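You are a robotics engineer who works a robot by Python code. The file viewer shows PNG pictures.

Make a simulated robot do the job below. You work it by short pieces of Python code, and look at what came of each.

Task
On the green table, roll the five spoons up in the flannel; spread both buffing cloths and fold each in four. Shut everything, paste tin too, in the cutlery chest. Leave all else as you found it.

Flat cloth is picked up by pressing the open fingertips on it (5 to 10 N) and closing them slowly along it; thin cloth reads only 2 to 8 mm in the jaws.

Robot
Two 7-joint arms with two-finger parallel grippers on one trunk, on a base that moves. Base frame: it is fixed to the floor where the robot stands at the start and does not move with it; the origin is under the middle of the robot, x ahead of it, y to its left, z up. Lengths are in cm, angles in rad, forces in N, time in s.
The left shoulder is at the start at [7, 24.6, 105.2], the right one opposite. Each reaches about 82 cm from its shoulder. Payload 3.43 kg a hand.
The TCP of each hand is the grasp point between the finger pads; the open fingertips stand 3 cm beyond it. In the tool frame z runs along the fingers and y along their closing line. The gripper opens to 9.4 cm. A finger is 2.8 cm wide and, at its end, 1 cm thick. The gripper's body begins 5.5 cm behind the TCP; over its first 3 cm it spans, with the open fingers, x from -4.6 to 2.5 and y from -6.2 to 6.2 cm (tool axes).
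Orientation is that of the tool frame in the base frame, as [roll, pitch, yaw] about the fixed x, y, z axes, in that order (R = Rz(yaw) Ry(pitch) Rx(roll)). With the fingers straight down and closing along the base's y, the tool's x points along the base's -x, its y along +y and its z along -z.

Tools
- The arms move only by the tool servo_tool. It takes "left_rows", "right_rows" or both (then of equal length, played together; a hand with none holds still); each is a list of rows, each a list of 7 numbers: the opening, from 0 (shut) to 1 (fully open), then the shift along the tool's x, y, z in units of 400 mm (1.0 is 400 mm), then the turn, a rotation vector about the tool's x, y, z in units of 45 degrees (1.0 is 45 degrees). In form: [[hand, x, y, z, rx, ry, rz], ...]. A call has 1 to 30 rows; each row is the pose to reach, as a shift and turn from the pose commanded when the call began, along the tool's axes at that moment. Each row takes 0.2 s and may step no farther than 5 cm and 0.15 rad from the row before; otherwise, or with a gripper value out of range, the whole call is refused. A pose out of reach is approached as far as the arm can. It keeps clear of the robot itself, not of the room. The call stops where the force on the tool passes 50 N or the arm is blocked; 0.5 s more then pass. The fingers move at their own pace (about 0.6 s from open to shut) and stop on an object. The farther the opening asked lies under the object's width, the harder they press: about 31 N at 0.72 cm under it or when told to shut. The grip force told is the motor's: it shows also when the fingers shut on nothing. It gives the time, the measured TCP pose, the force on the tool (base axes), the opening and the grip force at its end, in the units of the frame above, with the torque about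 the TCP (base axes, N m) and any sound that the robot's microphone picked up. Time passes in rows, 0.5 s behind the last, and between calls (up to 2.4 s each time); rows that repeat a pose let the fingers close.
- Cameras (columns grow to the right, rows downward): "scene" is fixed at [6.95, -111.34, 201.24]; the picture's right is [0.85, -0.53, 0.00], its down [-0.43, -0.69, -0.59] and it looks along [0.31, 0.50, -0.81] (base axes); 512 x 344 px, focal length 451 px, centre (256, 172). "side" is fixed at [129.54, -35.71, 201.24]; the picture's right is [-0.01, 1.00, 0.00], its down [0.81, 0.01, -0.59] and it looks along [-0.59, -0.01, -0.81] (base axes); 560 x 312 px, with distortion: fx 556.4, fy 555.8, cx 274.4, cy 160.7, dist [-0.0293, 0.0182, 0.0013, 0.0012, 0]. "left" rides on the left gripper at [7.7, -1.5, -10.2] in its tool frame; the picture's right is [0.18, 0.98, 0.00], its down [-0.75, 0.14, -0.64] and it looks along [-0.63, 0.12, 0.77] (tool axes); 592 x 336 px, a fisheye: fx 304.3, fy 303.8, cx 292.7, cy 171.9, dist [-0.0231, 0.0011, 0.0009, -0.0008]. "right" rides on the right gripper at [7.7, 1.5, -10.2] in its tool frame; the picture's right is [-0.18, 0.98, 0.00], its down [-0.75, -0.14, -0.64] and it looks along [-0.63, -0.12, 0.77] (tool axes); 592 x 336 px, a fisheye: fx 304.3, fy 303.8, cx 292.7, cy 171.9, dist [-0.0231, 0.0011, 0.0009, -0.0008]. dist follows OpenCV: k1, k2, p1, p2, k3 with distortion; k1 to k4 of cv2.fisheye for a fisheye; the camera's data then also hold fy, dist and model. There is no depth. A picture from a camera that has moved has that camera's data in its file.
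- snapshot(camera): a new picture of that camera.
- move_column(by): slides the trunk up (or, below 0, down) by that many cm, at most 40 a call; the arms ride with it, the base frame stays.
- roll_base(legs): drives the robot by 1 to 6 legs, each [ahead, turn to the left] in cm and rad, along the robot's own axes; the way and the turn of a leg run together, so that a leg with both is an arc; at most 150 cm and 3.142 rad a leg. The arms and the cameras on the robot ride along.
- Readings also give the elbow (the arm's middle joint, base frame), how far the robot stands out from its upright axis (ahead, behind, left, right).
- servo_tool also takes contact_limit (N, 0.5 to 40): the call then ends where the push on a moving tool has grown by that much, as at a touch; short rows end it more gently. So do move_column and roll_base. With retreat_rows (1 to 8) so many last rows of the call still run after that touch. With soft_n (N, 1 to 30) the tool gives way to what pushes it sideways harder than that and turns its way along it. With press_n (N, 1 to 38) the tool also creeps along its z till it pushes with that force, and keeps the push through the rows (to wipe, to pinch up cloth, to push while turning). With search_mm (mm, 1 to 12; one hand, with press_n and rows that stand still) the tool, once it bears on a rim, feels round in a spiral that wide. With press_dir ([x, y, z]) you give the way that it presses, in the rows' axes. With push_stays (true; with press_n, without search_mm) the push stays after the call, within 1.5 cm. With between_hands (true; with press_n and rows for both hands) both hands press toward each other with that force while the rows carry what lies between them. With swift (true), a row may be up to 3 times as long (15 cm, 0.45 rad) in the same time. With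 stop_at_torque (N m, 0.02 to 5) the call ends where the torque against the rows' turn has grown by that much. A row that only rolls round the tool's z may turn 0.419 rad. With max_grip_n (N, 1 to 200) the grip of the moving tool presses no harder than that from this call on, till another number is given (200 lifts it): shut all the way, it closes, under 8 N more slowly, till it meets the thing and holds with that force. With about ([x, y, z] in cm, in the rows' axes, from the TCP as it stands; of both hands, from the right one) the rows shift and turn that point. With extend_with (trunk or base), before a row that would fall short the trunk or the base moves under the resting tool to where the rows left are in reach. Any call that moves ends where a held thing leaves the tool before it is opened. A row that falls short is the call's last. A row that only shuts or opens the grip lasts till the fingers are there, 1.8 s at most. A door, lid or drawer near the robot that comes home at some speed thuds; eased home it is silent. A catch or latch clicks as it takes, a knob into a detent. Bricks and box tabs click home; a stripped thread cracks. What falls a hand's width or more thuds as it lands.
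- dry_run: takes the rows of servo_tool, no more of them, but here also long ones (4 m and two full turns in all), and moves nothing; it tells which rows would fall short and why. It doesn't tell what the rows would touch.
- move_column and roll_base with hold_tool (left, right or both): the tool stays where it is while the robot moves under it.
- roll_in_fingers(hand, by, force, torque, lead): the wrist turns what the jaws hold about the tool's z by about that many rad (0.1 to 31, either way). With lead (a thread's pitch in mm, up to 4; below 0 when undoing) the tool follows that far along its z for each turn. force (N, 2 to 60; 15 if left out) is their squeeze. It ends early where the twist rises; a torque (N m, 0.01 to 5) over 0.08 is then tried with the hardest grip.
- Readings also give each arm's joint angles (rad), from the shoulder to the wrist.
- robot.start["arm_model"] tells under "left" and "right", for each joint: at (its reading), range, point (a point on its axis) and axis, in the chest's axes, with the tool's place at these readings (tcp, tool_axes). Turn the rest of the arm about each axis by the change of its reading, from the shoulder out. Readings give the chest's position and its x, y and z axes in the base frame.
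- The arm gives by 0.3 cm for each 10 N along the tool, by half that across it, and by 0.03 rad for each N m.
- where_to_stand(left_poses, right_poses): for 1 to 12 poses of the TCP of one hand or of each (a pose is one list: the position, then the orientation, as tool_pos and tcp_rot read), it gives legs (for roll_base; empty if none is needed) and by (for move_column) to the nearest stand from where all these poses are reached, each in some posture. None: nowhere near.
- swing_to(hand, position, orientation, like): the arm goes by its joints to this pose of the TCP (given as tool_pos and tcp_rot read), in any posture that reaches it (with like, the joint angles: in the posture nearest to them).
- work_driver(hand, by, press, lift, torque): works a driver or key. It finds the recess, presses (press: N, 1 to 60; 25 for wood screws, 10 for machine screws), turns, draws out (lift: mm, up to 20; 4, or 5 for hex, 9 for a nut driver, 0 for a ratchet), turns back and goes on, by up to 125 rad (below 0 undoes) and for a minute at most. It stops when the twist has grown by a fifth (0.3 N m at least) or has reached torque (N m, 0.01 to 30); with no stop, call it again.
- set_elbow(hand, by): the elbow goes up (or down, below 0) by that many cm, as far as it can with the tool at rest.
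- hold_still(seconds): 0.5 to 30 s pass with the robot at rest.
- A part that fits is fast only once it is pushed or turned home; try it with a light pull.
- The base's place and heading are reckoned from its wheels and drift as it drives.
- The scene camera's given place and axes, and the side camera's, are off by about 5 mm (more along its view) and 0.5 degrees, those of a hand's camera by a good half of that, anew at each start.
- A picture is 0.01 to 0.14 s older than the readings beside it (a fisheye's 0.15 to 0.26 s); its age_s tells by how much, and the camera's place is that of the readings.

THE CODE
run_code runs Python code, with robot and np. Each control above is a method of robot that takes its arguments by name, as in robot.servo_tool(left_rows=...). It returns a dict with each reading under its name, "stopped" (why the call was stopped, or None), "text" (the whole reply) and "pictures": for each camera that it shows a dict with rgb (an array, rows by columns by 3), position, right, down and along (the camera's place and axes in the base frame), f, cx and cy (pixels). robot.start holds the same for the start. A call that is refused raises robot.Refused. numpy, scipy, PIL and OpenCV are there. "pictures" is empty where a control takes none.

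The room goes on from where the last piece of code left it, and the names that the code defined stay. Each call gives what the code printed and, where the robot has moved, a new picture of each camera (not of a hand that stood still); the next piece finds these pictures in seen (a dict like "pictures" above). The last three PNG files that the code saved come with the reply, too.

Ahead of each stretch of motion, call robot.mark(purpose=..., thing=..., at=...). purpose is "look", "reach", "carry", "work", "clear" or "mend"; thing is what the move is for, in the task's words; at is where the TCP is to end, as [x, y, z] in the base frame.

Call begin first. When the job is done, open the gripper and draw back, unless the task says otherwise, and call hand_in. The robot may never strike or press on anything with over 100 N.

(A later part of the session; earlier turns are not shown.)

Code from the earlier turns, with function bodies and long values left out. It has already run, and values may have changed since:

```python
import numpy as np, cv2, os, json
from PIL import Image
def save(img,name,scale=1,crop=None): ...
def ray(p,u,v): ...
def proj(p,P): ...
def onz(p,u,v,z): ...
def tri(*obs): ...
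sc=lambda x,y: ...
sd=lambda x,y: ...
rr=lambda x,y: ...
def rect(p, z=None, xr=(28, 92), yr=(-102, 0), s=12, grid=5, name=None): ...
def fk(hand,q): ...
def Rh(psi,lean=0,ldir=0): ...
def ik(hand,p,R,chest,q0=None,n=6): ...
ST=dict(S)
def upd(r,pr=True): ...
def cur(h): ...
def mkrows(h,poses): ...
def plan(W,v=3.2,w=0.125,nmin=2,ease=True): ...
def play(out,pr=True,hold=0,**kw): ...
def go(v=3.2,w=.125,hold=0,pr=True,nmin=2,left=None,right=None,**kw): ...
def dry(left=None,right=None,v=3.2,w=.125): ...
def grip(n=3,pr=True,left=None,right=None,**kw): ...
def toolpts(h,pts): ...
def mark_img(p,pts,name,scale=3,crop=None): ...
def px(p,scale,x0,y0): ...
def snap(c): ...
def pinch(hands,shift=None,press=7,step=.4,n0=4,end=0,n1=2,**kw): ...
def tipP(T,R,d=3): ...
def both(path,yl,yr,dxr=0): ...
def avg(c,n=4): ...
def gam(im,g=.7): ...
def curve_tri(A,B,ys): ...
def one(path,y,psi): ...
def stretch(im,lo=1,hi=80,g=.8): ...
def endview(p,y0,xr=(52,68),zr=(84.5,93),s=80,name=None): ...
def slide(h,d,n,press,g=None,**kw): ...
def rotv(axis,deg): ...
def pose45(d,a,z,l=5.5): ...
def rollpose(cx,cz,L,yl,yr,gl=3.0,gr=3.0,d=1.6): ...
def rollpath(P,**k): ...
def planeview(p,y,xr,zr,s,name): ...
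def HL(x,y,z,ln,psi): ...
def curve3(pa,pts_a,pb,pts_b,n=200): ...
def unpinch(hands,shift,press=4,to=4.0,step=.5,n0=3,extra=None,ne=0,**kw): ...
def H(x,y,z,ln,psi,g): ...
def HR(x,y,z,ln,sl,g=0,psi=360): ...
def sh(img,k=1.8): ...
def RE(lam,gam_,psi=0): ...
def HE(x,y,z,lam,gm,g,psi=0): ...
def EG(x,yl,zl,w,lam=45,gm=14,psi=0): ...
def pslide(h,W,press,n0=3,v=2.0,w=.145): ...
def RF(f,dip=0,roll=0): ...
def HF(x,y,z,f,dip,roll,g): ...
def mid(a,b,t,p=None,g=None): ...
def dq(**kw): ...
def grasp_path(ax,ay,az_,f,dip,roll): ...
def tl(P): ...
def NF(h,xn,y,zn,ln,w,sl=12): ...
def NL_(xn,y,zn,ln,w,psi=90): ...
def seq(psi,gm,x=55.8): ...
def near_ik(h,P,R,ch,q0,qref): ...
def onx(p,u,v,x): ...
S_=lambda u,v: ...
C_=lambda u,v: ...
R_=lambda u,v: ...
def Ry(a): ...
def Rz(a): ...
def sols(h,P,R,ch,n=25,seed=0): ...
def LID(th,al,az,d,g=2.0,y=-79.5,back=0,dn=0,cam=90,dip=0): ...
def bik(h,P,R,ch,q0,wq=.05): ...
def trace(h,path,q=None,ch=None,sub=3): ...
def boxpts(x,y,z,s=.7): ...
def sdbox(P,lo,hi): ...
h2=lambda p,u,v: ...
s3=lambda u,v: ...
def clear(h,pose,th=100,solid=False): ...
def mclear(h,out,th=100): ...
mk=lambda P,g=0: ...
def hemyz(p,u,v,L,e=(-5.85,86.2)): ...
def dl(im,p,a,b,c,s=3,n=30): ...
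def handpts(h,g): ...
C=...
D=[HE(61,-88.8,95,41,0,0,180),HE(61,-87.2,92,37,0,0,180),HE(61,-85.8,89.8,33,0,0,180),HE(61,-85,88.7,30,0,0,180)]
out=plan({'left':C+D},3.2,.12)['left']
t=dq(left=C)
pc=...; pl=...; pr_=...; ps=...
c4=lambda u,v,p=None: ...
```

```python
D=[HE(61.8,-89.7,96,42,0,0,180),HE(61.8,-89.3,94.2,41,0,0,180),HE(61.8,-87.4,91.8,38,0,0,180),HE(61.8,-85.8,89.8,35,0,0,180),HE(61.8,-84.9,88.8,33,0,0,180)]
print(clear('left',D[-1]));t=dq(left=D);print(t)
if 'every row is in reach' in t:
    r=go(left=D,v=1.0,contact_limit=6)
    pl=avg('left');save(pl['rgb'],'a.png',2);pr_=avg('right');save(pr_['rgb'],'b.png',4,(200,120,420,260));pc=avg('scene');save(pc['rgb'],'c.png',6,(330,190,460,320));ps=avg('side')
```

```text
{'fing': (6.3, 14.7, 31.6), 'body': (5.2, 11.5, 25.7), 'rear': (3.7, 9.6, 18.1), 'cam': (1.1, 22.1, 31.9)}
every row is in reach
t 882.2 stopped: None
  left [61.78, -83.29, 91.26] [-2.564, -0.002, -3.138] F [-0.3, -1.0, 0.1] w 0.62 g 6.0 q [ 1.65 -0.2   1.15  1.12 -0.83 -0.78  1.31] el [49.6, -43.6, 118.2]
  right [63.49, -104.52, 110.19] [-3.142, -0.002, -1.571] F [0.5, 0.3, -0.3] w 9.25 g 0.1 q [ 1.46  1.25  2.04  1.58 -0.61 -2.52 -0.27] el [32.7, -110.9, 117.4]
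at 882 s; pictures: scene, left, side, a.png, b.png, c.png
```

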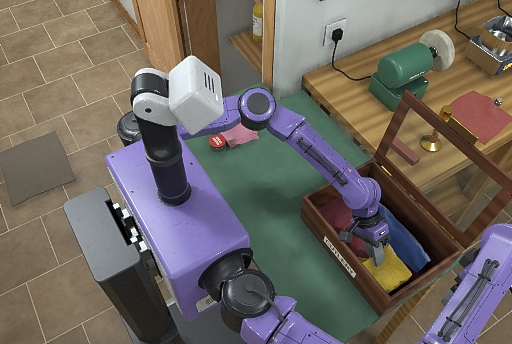

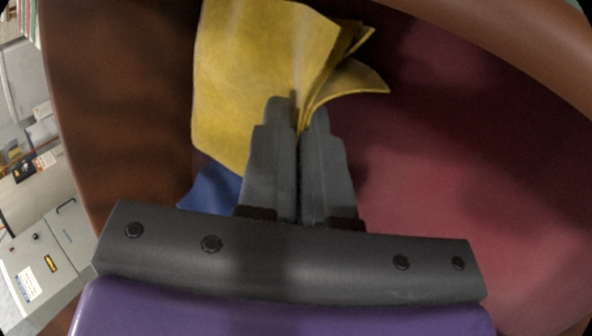

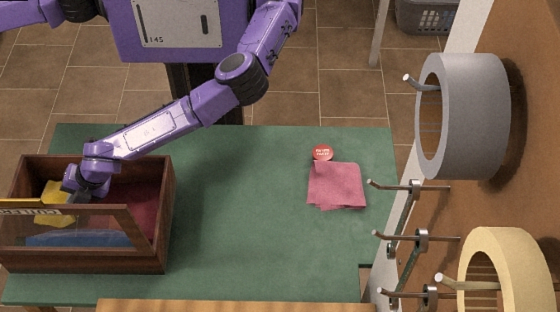

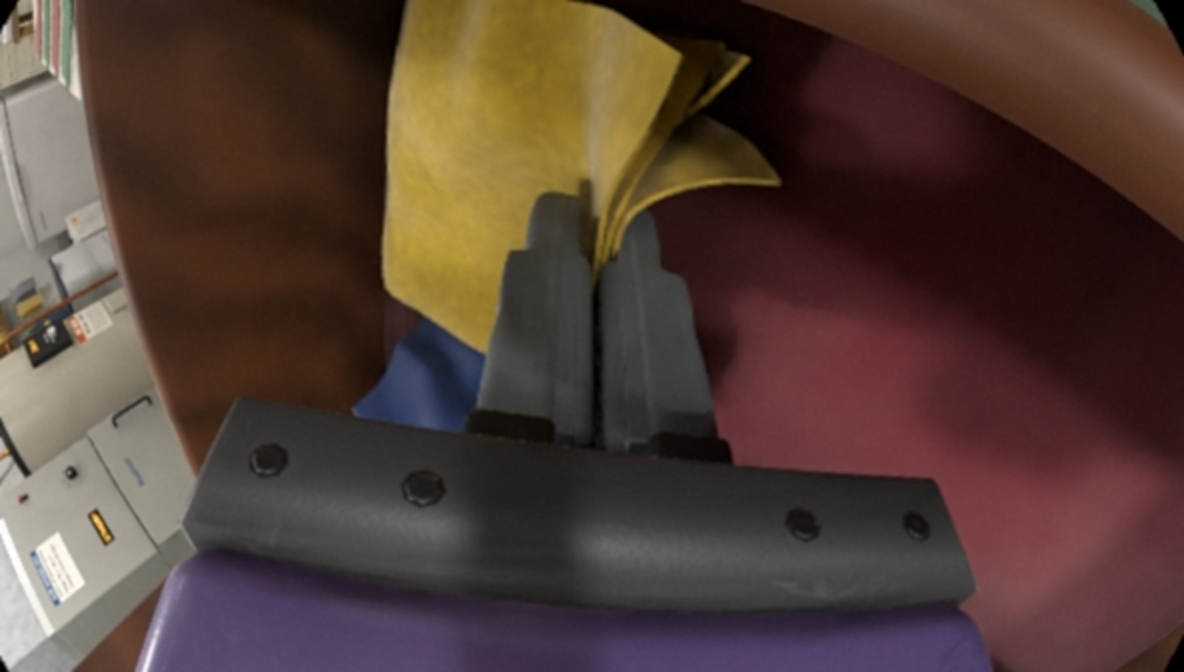

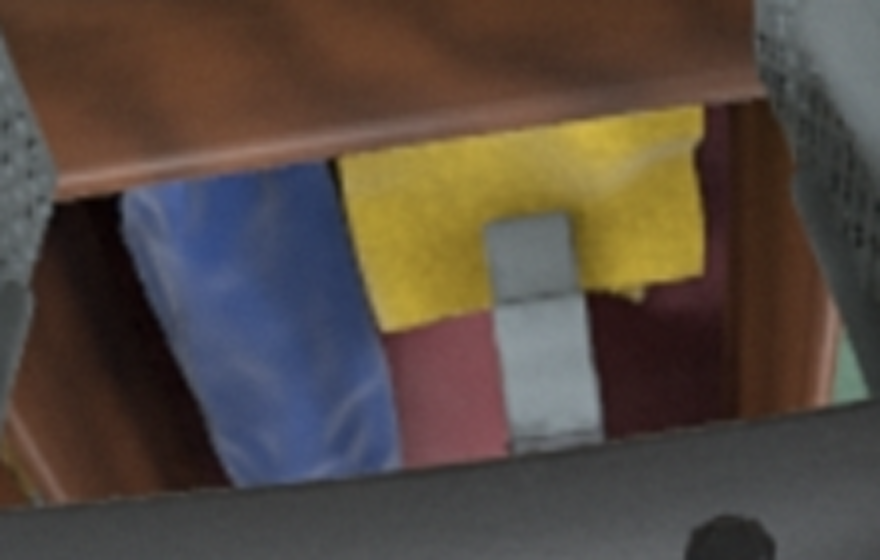

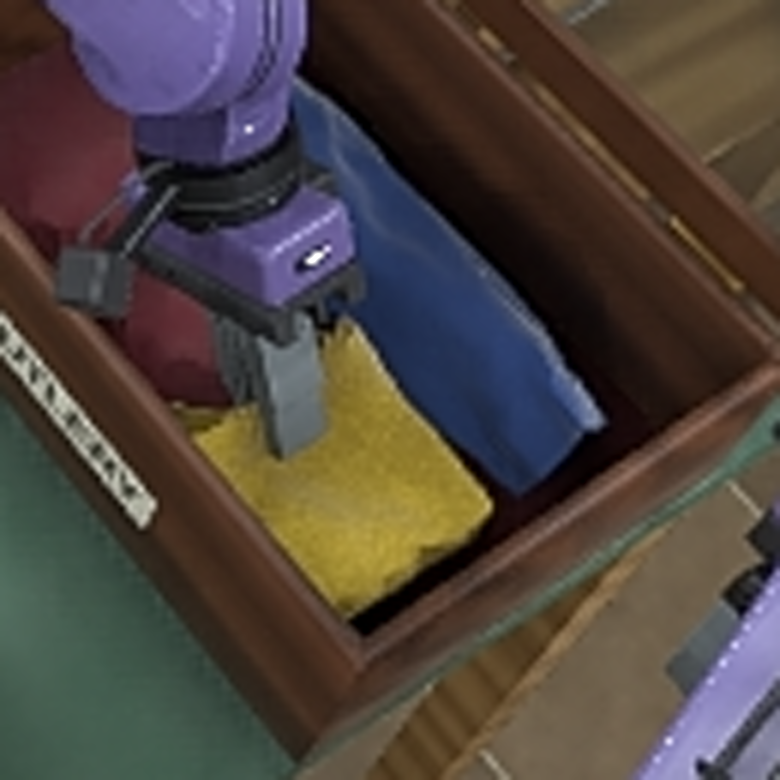

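```python
robot.mark(purpose='clear',thing='yellow buffing cloth',at=[61,-76,103])
E=[HE(61.9,-84.6,88.85,33,0,1.6,180),HE(61.9,-83.9,89.0,33,0,2.6,180),HE(61.9,-82.4,89.2,33,0,3.0,180),HE(61.9,-80.5,90.2,32,0,3.2,180),HE(61.7,-79,94,28,0,4,180)]
t=dq(left=E);print(t)
out=plan({'left':E},.5,.1);print(len(out['left']))
out['left']=plan({'left':E[:4]},.55,.1)['left']+[(P,R,g/9.41) for P,R,g in[HE(61.85,-79.9,91.3,31,0,3.5,180),HE(61.8,-79.4,92.8,30,0,3.8,180),HE(61.7,-79,94.3,28,0,4,180),HE(61.7,-78.8,95,27,0,4,180)]]
r=play(out)
pl=avg('left');save(pl['rgb'],'a.png',2);pr_=avg('right');save(pr_['rgb'],'b.png',4,(200,120,420,260));pc=avg('scene');save(pc['rgb'],'c.png',6,(330,190,460,320));ps=avg('side')
```

```text
every row is in reach
20
t 885.6 stopped: None
  left [61.71, -77.46, 97.72] [-2.672, 0.003, -3.14] F [-0.3, -0.4, -0.4] w 4.03 g 0.0 q [ 1.87 -0.04  1.15  1.35 -0.74 -0.92  1.42] el [49.7, -39.1, 124.5]
  right [63.48, -104.52, 110.19] [-3.142, -0.002, -1.571] F [0.3, 0.5, 0.0] w 9.25 g 0.1 q [ 1.46  1.25  2.04  1.58 -0.6  -2.52 -0.27] el [32.8, -110.8, 117.2]
at 886 s; pictures: scene, left, side, a.png, b.png, c.png
```

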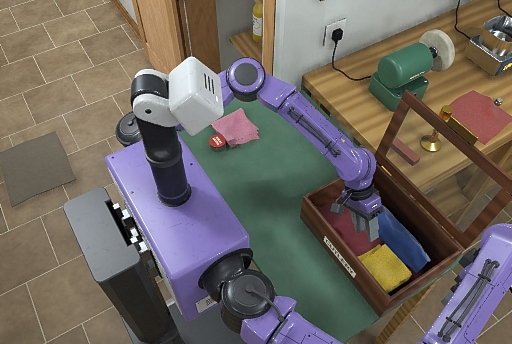

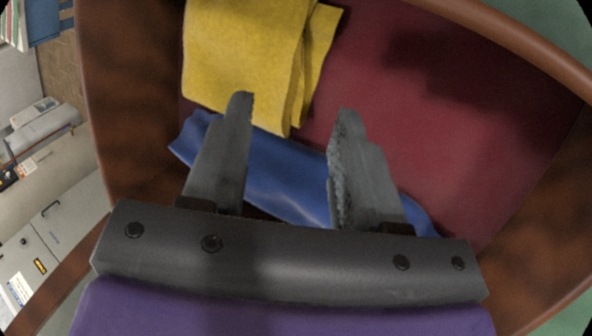

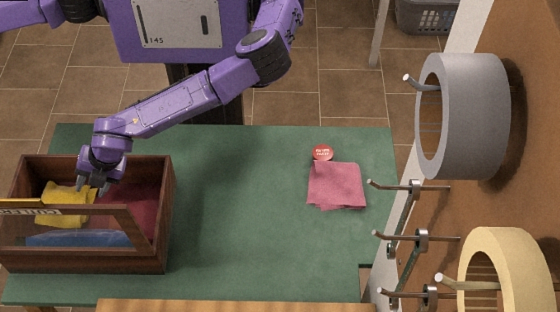

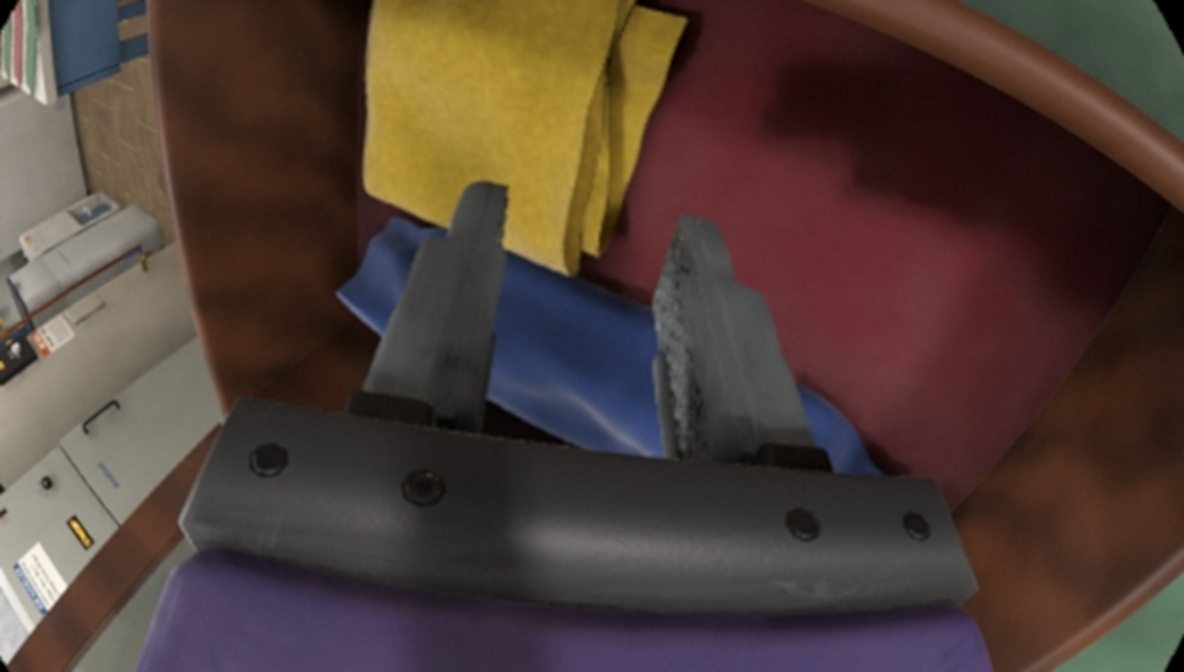

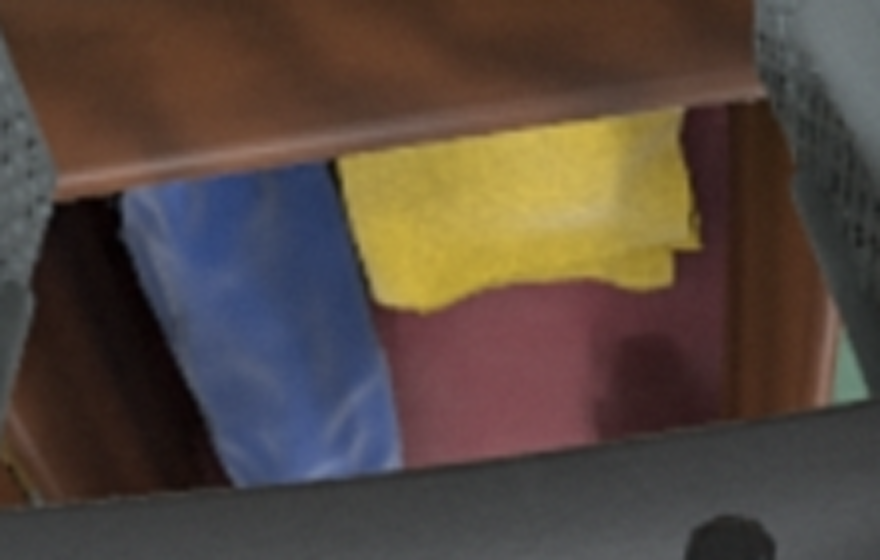

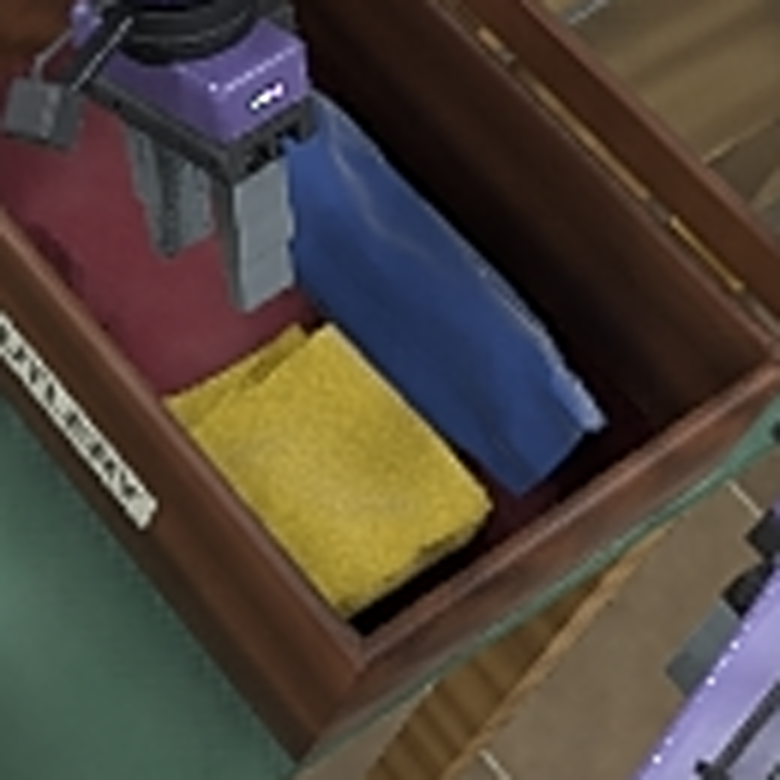

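```python
plY2,prY2,pcY2,psY2=pl,pr_,pc,ps
c6=lambda u,v,p=None:(pc if p is None else p,330+u/6-.417,190+v/6-.417)
r4=lambda u,v,p=None:(pr_ if p is None else p,200+u/4-.375,120+v/4-.375)
print('bottom near corner',tri(h2(pl,688,18),r4(673,287)))
print('top far corner',tri(h2(pl,568,276),c6(331,323)),tri(h2(pl,568,276),r4(375,300)))
print('bottom far corner',tri(h2(pl,598,256),c6(296,322)))
print('fold far corner',tri(h2(pl,366,190),c6(492,505)))
A=[rect(p,88,(52,72),(-97,-75),22,2) for p in(pl,pr_,pc,ps)]
Image.fromarray(np.vstack([np.hstack(A[:2]),np.hstack(A[2:])])).save('a.png')
save(sh(pl['rgb']),'b.png',6,(170,0,360,150));save(sh(ps['rgb']),'c.png',10,(20,165,120,240))
```

```text
bottom near corner (array([ 56.46, -79.77,  87.97]), [0.08, 0.08])
top far corner (array([ 67.28, -81.65,  88.73]), [0.04, 0.04]) (array([ 67.51, -81.75,  88.46]), [0.08, 0.08])
bottom far corner (array([ 66.03, -80.7 ,  88.49]), [0.06, 0.06])
fold far corner (array([ 67.05, -92.25,  89.17]), [0.08, 0.08])
at 886 s; pictures: a.png, b.png, c.png
```

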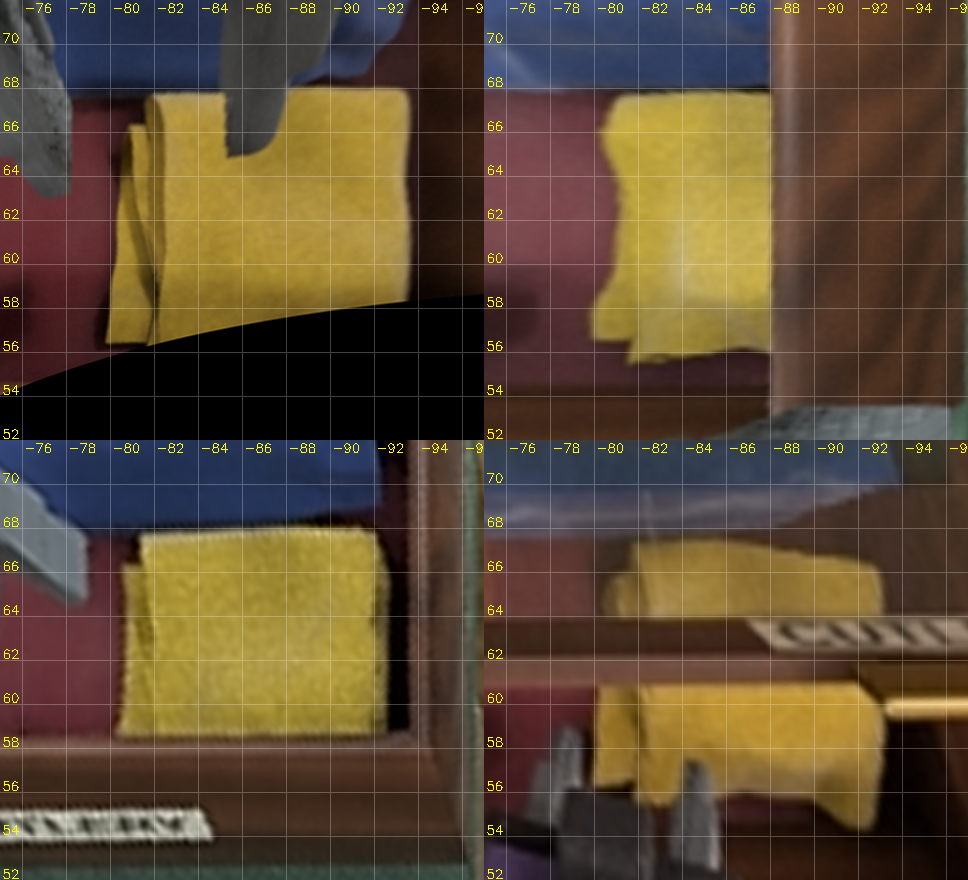

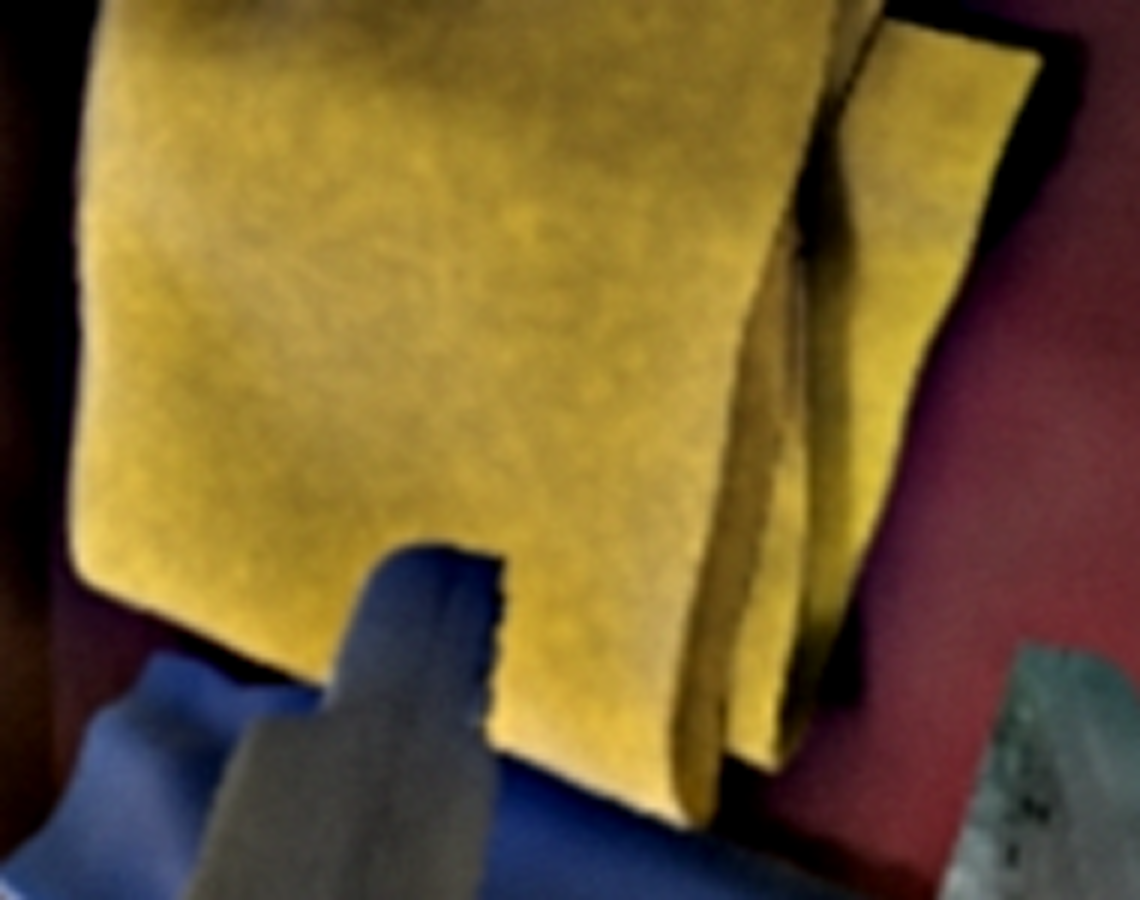

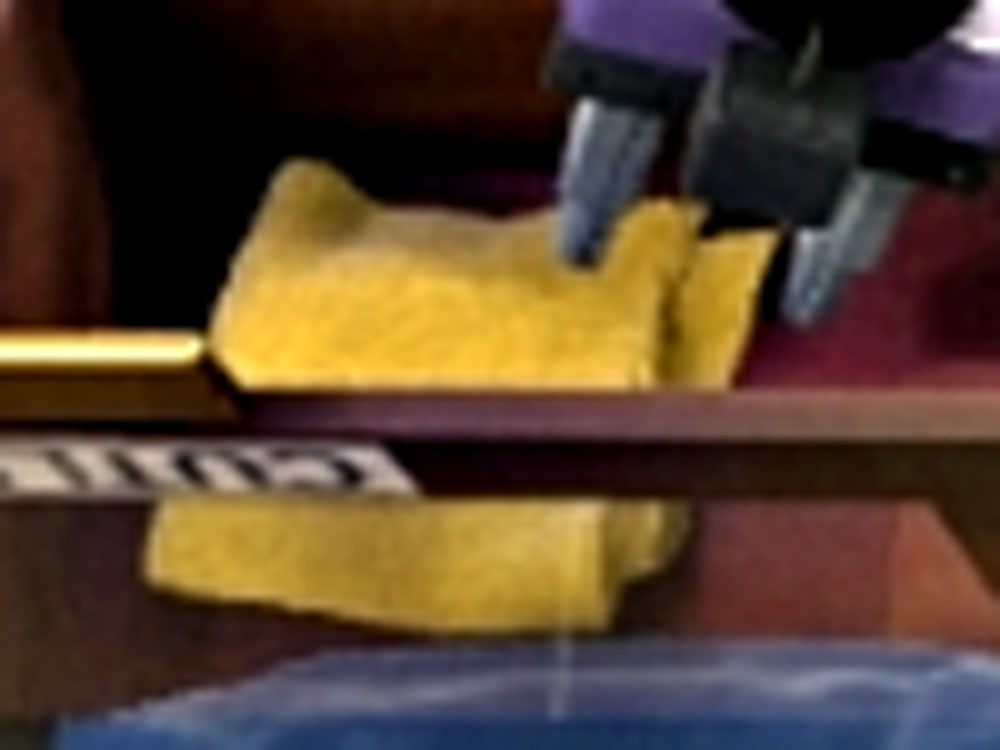

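```python
Lw=[HE(61.3,-76.5,100,23,0,4,180),HE(60.3,-66,103.5,17,0,4,180),HE(57.5,-42,101.5,7,0,4,180),HE(55.3,-25,95.5,1,0,4,180),HE(54.9,-21.8,92.3,0,0,4,180)]
out=plan({'left':Lw},4.0,.14)['left'];print(mclear('left',out));t=dq(left=Lw,v=4.0);print(t)
if 'every row is in reach' in t and min(mclear('left',out))>2:
    robot.mark(purpose='reach',thing='pink buffing cloth',at=[54.9,-21.8,90])
    r=go(left=Lw,v=4.0,w=.14)
    pl=avg('left');save(pl['rgb'],'a.png',2);rect(pl,86.8,(42,66),(-32,-2),30,2,'b.png');ps=avg('side');psP0=ps;plP0=pl
```

```text
[6.1, 5.9, 6.3, 6.7, 5.2, 5.5, 6.3, 7.3, 9.7, 12.7, 16.1, 19.6, 23.1, 26.1, 28.6, 31.1, 32.7, 33.5]
every row is in reach
t 889.7 stopped: None
  left [54.93, -21.79, 95.35] [-3.14, -0.004, -3.14] F [-0.2, -0.3, 1.2] w 4.03 g 0.1 q [ 2.42  1.55  0.62  2.13 -1.04 -1.79  1.14] el [25.5, -6.0, 117.5]
  right [63.49, -104.49, 110.2] [-3.142, -0.002, -1.571] F [0.3, 0.4, -0.1] w 9.25 g 0.1 q [ 1.46  1.25  2.04  1.58 -0.61 -2.52 -0.27] el [32.7, -110.9, 117.3]
at 890 s; pictures: scene, left, side, a.png, b.png
```

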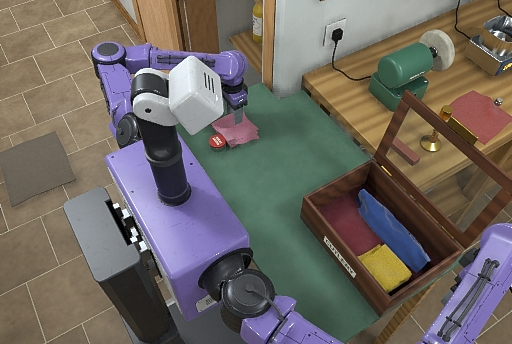

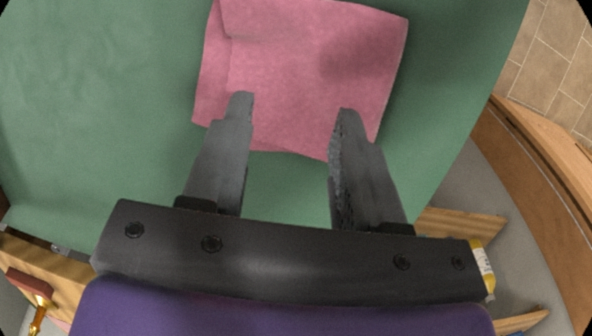

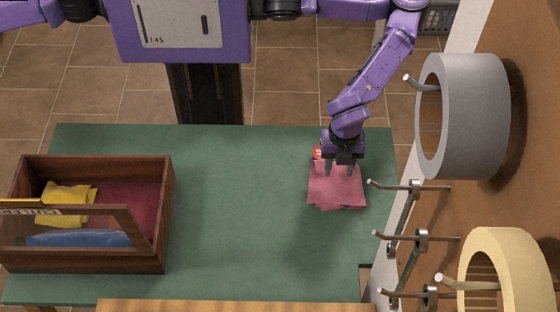

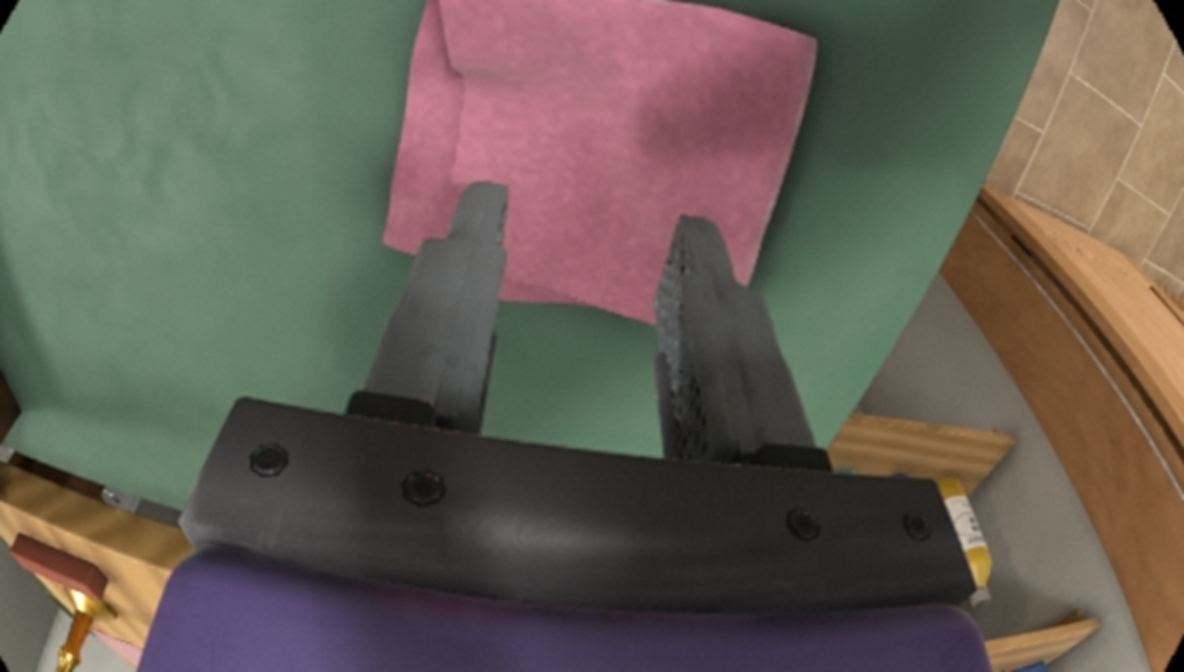

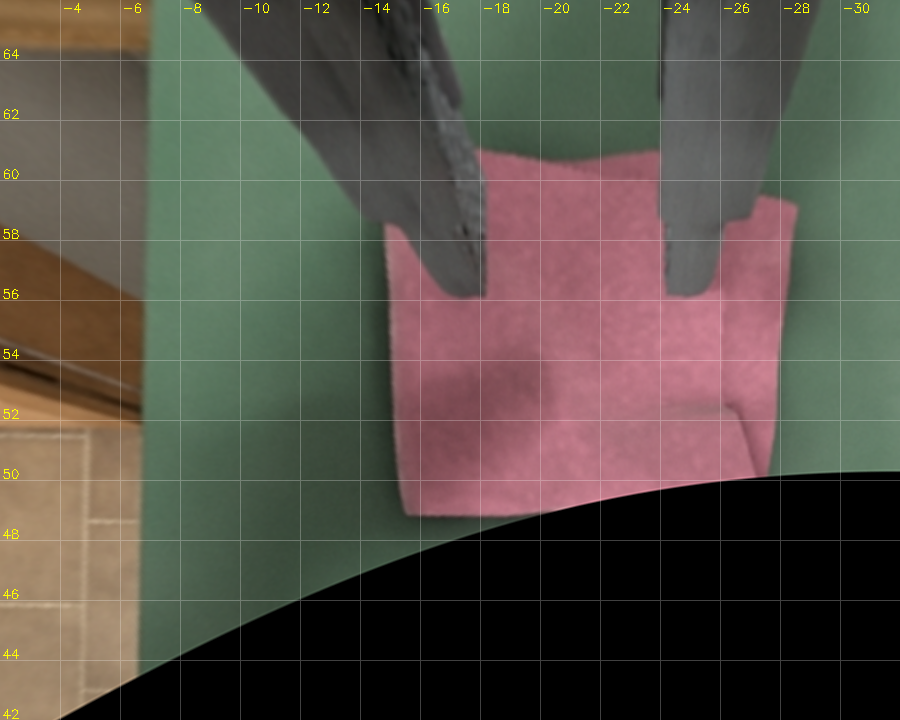

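```python
x=55.4;gm=11
SW=[HE(x,-9.6,89.6,0,1,5.0,180),HE(x,-6.0,90.6,18,5,6.8,180),EG(x,0.0,85.6,8.4,38,9,180),EG(x,-0.8,82.4,8.8,50,gm,180),EG(x,-3.0,81.8,8.8,54,gm,180),EG(x,-5.2,82.0,8.8,55,gm,180)]
pre=[H(54.9,-21.8,87.1,0,180,4),H(x,-9.8,86.7,0,180,4)]
t=dq(left=pre+SW,v=2.5,w=.14);print(t);trace('left',SW)
if 'every row is in reach' in t:
    r=go(left=pre[:1],v=1.5)
    robot.mark(purpose='work',thing='pink buffing cloth',at=[x,-9.8,89.7])
    p0,_=cur('left');z=p0[2]-3
    r=pslide('left',[H(55.3,-20.3,z,0,180,4),H(x,-17,z,0,180,4),H(x,-9.8,z,0,180,4)],3.5,n0=3,v=1.1)
    pl=avg('left');save(pl['rgb'],'a.png',2);ps=avg('side');save(np.hstack([sh(psP0['rgb'])[130:230,295:415],sh(ps['rgb'])[130:230,295:415]]),'b.png',5);rect(pl,86.8,(42,66),(-26,4),30,2,'c.png')
```

```text
every row is in reach
[55.4 -9.6 89.6] err 0.0 q [ 2.43  1.72  0.63  1.86 -1.14 -1.82  0.77] sw 42.2 el [ 22.  -6. 114.]
[55.4 -6.  90.6] err 0.0 q [ 2.51  1.8   0.65  1.59 -0.85 -1.85  0.47] sw 48.1 el [ 21.  -6. 112.]
[55.4 -3.3 88.2] err 0.0 q [ 2.91  1.76  0.12  1.17 -0.44 -1.87  0.15] sw 55.4 el [ 23.  -6. 112.]
[55.4 -3.6 85.8] err 1.65 q [ 2.91  1.78 -0.    1.07 -0.22 -1.83  0.02] sw 56.7 el [ 23.  -6. 111.]
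[55.4 -5.6 85.4] err 1.64 q [ 2.91  1.82 -0.    1.09 -0.19 -1.85  0.04] sw 56.4 el [ 23.  -7. 110.]
[55.4 -7.7 85.6] err 1.39 q [ 2.91  1.83 -0.    1.14 -0.18 -1.84  0.07] sw 55.8 el [ 23.  -7. 109.]
t 891.5 stopped: None
  left [54.91, -21.78, 90.04] [3.141, -0.004, -3.138] F [-0.2, 0.2, 0.7] w 4.03 g 0.0 q [ 2.33  1.49  0.55  2.09 -1.2  -1.56  1.06] el [26.6, -6.1, 118.0]
  right [63.48, -104.49, 110.2] [-3.142, -0.002, -1.571] F [0.2, 0.3, -0.2] w 9.25 g 0.0 q [ 1.46  1.25  2.04  1.58 -0.61 -2.52 -0.27] el [32.7, -110.9, 117.3]
16 rows
t 895.1 stopped: None
  left [55.42, -9.9, 89.42] [3.14, 0.009, 3.135] F [-0.6, -1.8, 3.7] w 4.03 g 0.1 q [ 2.36  1.7   0.6   1.84 -1.2  -1.68  0.71] el [22.4, -5.89, 114.1]
  right [63.44, -104.55, 110.2] [-3.142, -0.002, -1.571] F [0.1, 0.1, 0.0] w 9.25 g 0.0 q [ 1.46  1.25  2.04  1.58 -0.61 -2.52 -0.27] el [32.7, -110.9, 117.3]
at 895 s; pictures: scene, left, side, a.png, b.png, c.png
```

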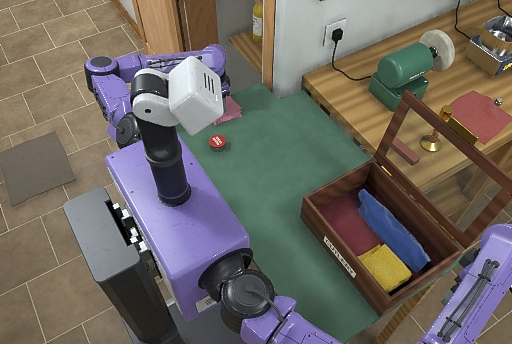

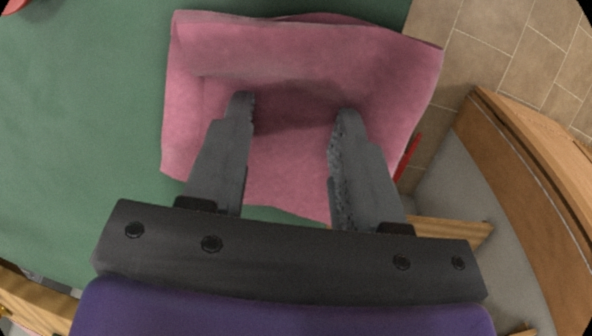

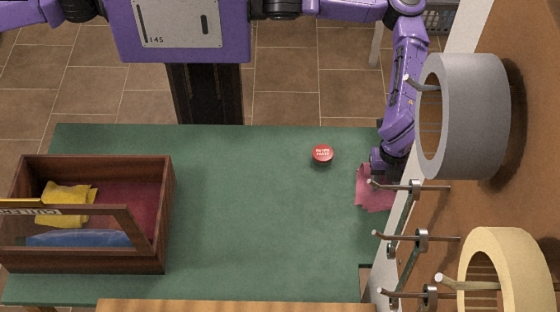

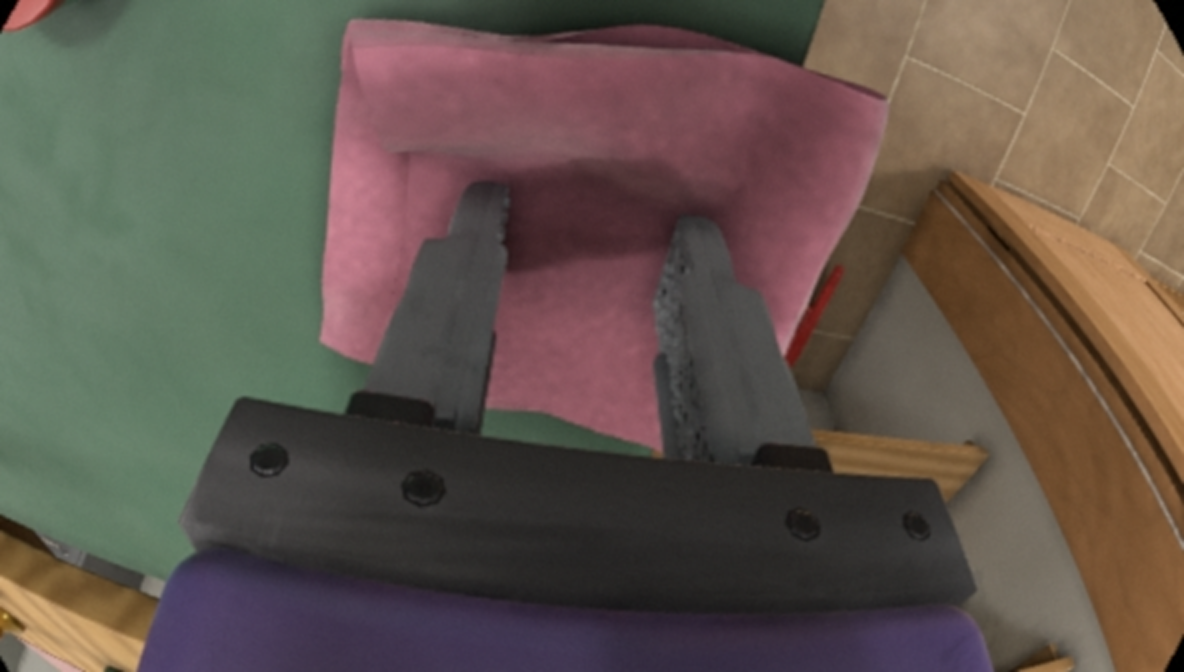

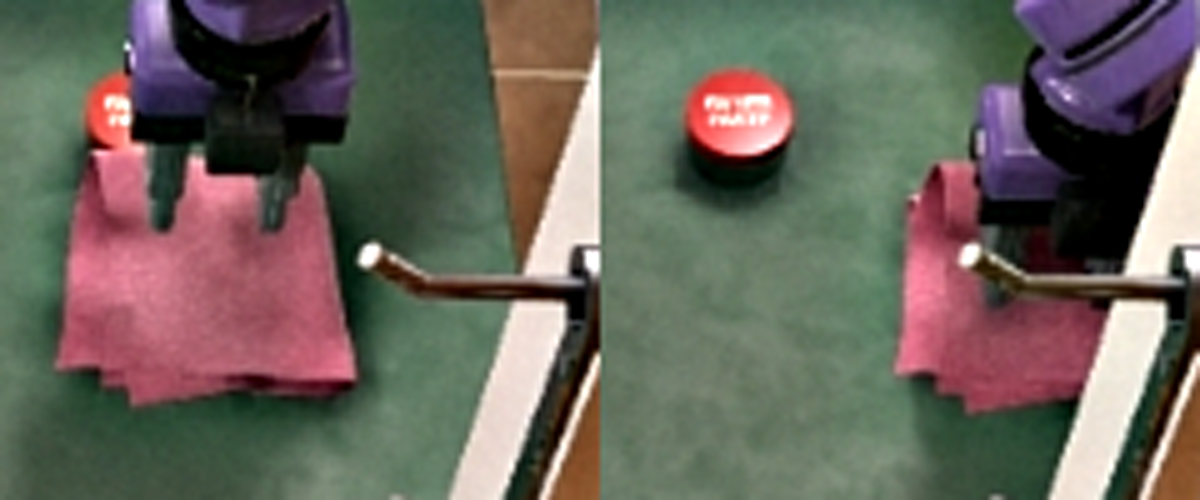

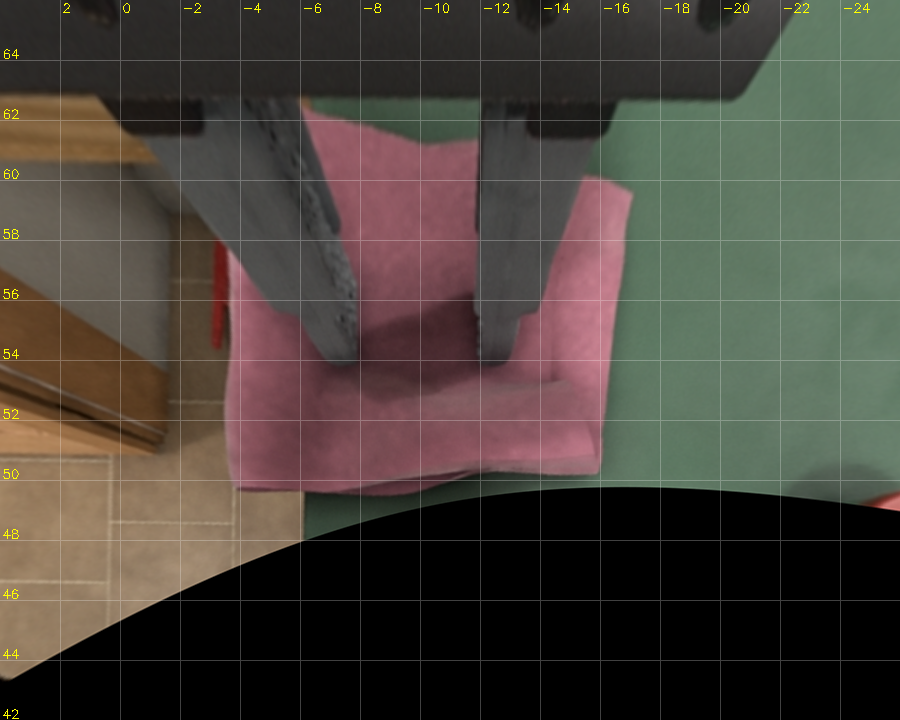

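```python
SW=[HE(x,-8.6,89.8,0,1,5.0,180),HE(x,-5.4,91,18,5,6.8,180),EG(x,0.2,86,8.4,38,9,180),EG(x,-0.6,83.2,8.8,49,gm,180),EG(x,-2.8,82.5,9.0,53,gm,180),EG(x,-5.1,82.8,9.0,54,gm,180)]
t=dq(left=SW,v=2.5,w=.14);print(t)
if 'every row is in reach' in t:
    p0,_=cur('left');z=p0[2]-3
    r=pslide('left',[H(x,-8.75,z,0,180,4)],3.5,n0=1,v=.6)
    plP1=avg('left')
    t=dq(left=SW,v=2.5,w=.14);print(t)
    if 'every row is in reach' in t:
        robot.mark(purpose='reach',thing='pink buffing cloth',at=[float(a) for a in EG(x,-5.6,87.2,0,55,gm,180)[0]])
        r=go(left=SW,v=2.5,w=.14);print(SW[-1][0].round(2))
    pl=avg('left');save(pl['rgb'],'a.png',2);ps=avg('side');save(sh(ps['rgb'])[130:230,320:450],'b.png',7);rect(plP1,86.8,(42,66),(-26,4),30,2,'c.png')
```

```text
every row is in reach
5 rows
t 896.5 stopped: None
  left [55.38, -8.68, 89.4] [-3.14, -0.003, -3.14] F [-0.1, -1.0, 2.2] w 4.05 g 0.2 q [ 2.36  1.7   0.6   1.8  -1.18 -1.69  0.69] el [22.5, -5.9, 114.2]
  right [63.46, -104.53, 110.19] [-3.142, -0.002, -1.571] F [0.4, 0.3, 0.0] w 9.25 g 0.0 q [ 1.46  1.25  2.04  1.58 -0.61 -2.52 -0.27] el [32.7, -110.9, 117.3]
every row is in reach
t 899.5 stopped: None
  left [54.87, -5.31, 87.98] [-2.194, 0.115, -2.985] F [0.2, -0.4, -0.5] w 8.95 g 0.1 q [ 2.09  1.41  0.28  1.1   0.35 -1.7  -0.29] el [28.2, -6.4, 117.4]
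  right [63.49, -104.47, 110.22] [-3.142, -0.002, -1.571] F [0.5, 0.3, 0.0] w 9.25 g 0.1 q [ 1.46  1.25  2.04  1.58 -0.61 -2.52 -0.27] el [32.7, -110.9, 117.3]
[54.83 -5.36 88.17]
at 899 s; pictures: scene, left, side, a.png, b.png, c.png
```

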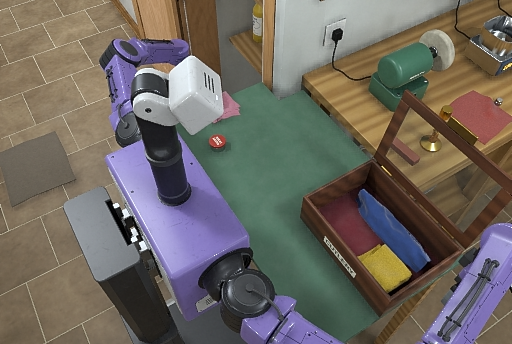

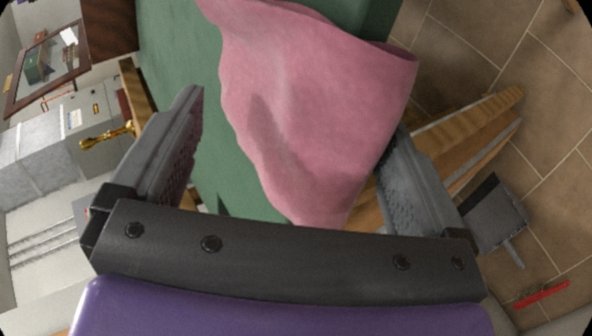

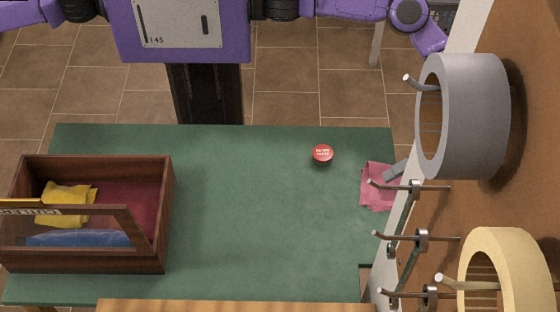

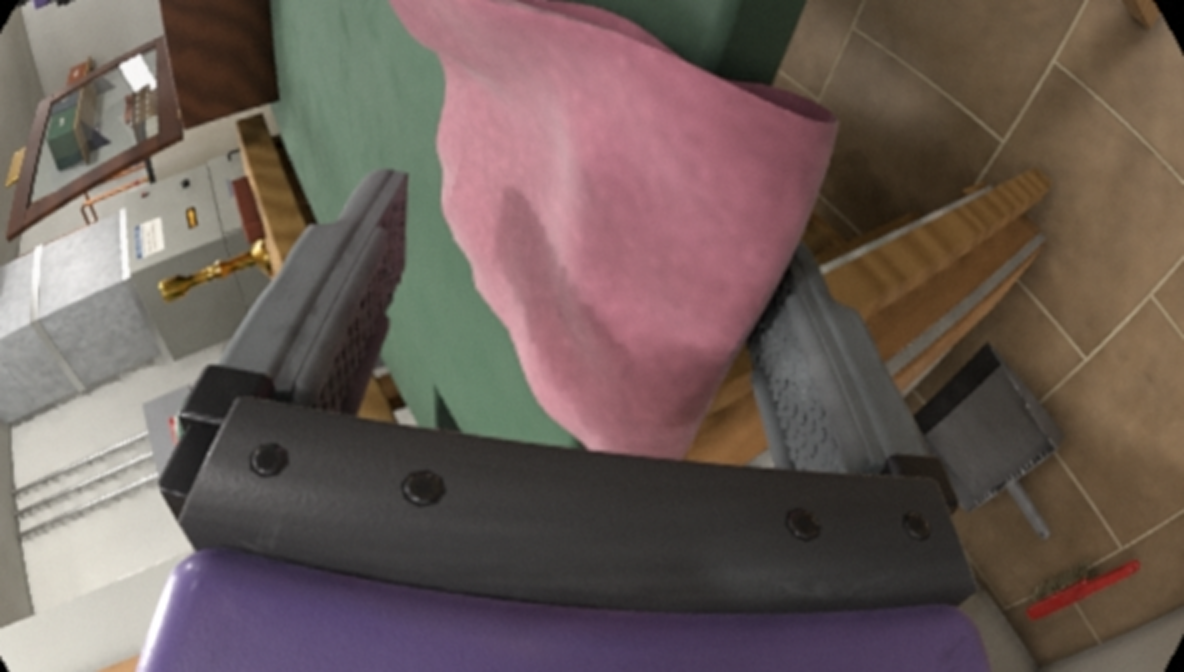

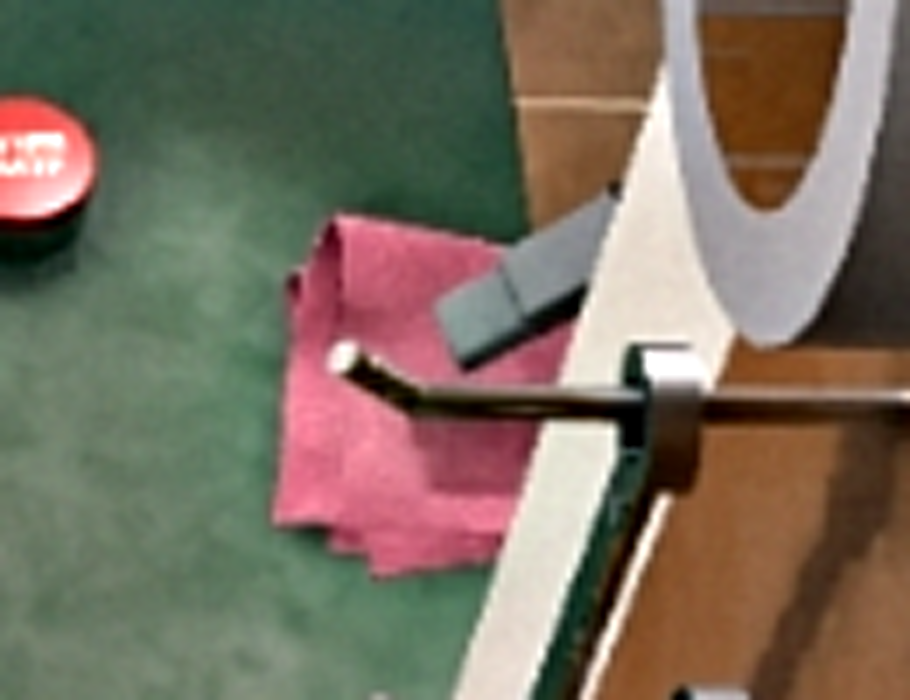

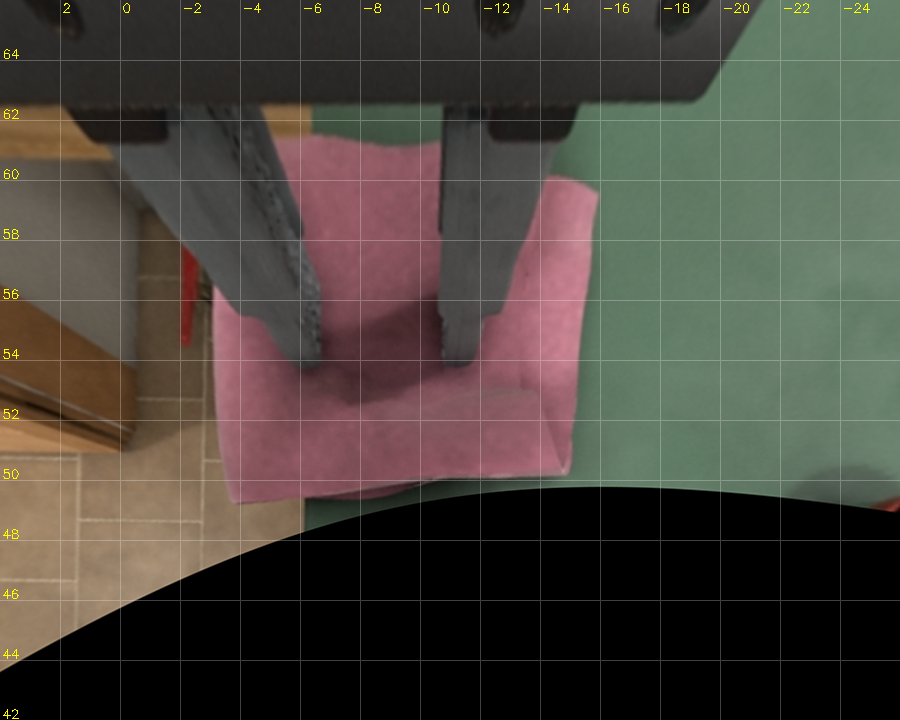

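```python
uv=proj(plP1,[49.25,-3.75,86.8])[0];print(uv,pl['position'])
print('near corner',tri((plP1,*uv),h2(pl,835,120)))
for u,v in[(820,190),(790,265),(765,310),(735,365),(700,425)]: print((u,v),hemyz(pl,u,v,3.4,(-6.1,86.4)))
for yy in(-3.2,-3.8,-4.4):
    o,d=ray(*h2(pl,750,340));print(yy,(o+d*(yy-o[1])/d[1]).round(1))
for u in(3.1,):
    o,d=ray(plP1,*proj(plP1,[55.4,-3.1,86.8])[0]);print([(o+d*(z-o[2])/d[2]).round(1) for z in(86,85,84)])
P,R=cur('left');T=P+3*R[:,2];w=ST['left_gripper_width'];print('lower tip',(T+R[:,1]*w/2*np.sign(R[1,1])).round(2))
o,d=ray(*h2(pl,795,45));print('table lower edge',(o+d*(83.55-o[2])/d[2]).round(2),onz(*h2(pl,725,40),86.07).round(2))
save(sh(pl['rgb']),'a.png',5,(280,10,460,240))
```

```text
[426.30319109  35.84441426] [45.29  0.68 94.19]
near corner (array([49.17, -3.35, 85.8 ]), [0.22, 0.22])
(820, 190) [array([49.7, -2.7, 86.6]), array([51.4, -4. , 83.7])]
(790, 265) [array([51.5, -2.7, 86.2]), array([53.1, -3.6, 84.1])]
(765, 310) [array([52.7, -2.7, 86.2]), array([54.6, -3.6, 84.1])]
(735, 365) [array([54.5, -2.7, 86. ]), array([56.5, -3.4, 84.3])]
(700, 425) [array([57.2, -2.8, 85.8]), array([59. , -3.3, 84.5])]
-3.2 [54.8 -3.2 84.9]
-3.8 [56.3 -3.8 83.4]
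-4.4 [57.8 -4.4 82. ]
[array([55.9, -2.7, 86. ]), array([56.5, -2.1, 85. ]), array([57.1, -1.6, 84. ])]
lower tip [55.45 -5.04 82.63]
table lower edge [49.04 -6.02 83.55] [48.78 -5.79 86.07]
at 899 s; pictures: a.png
```

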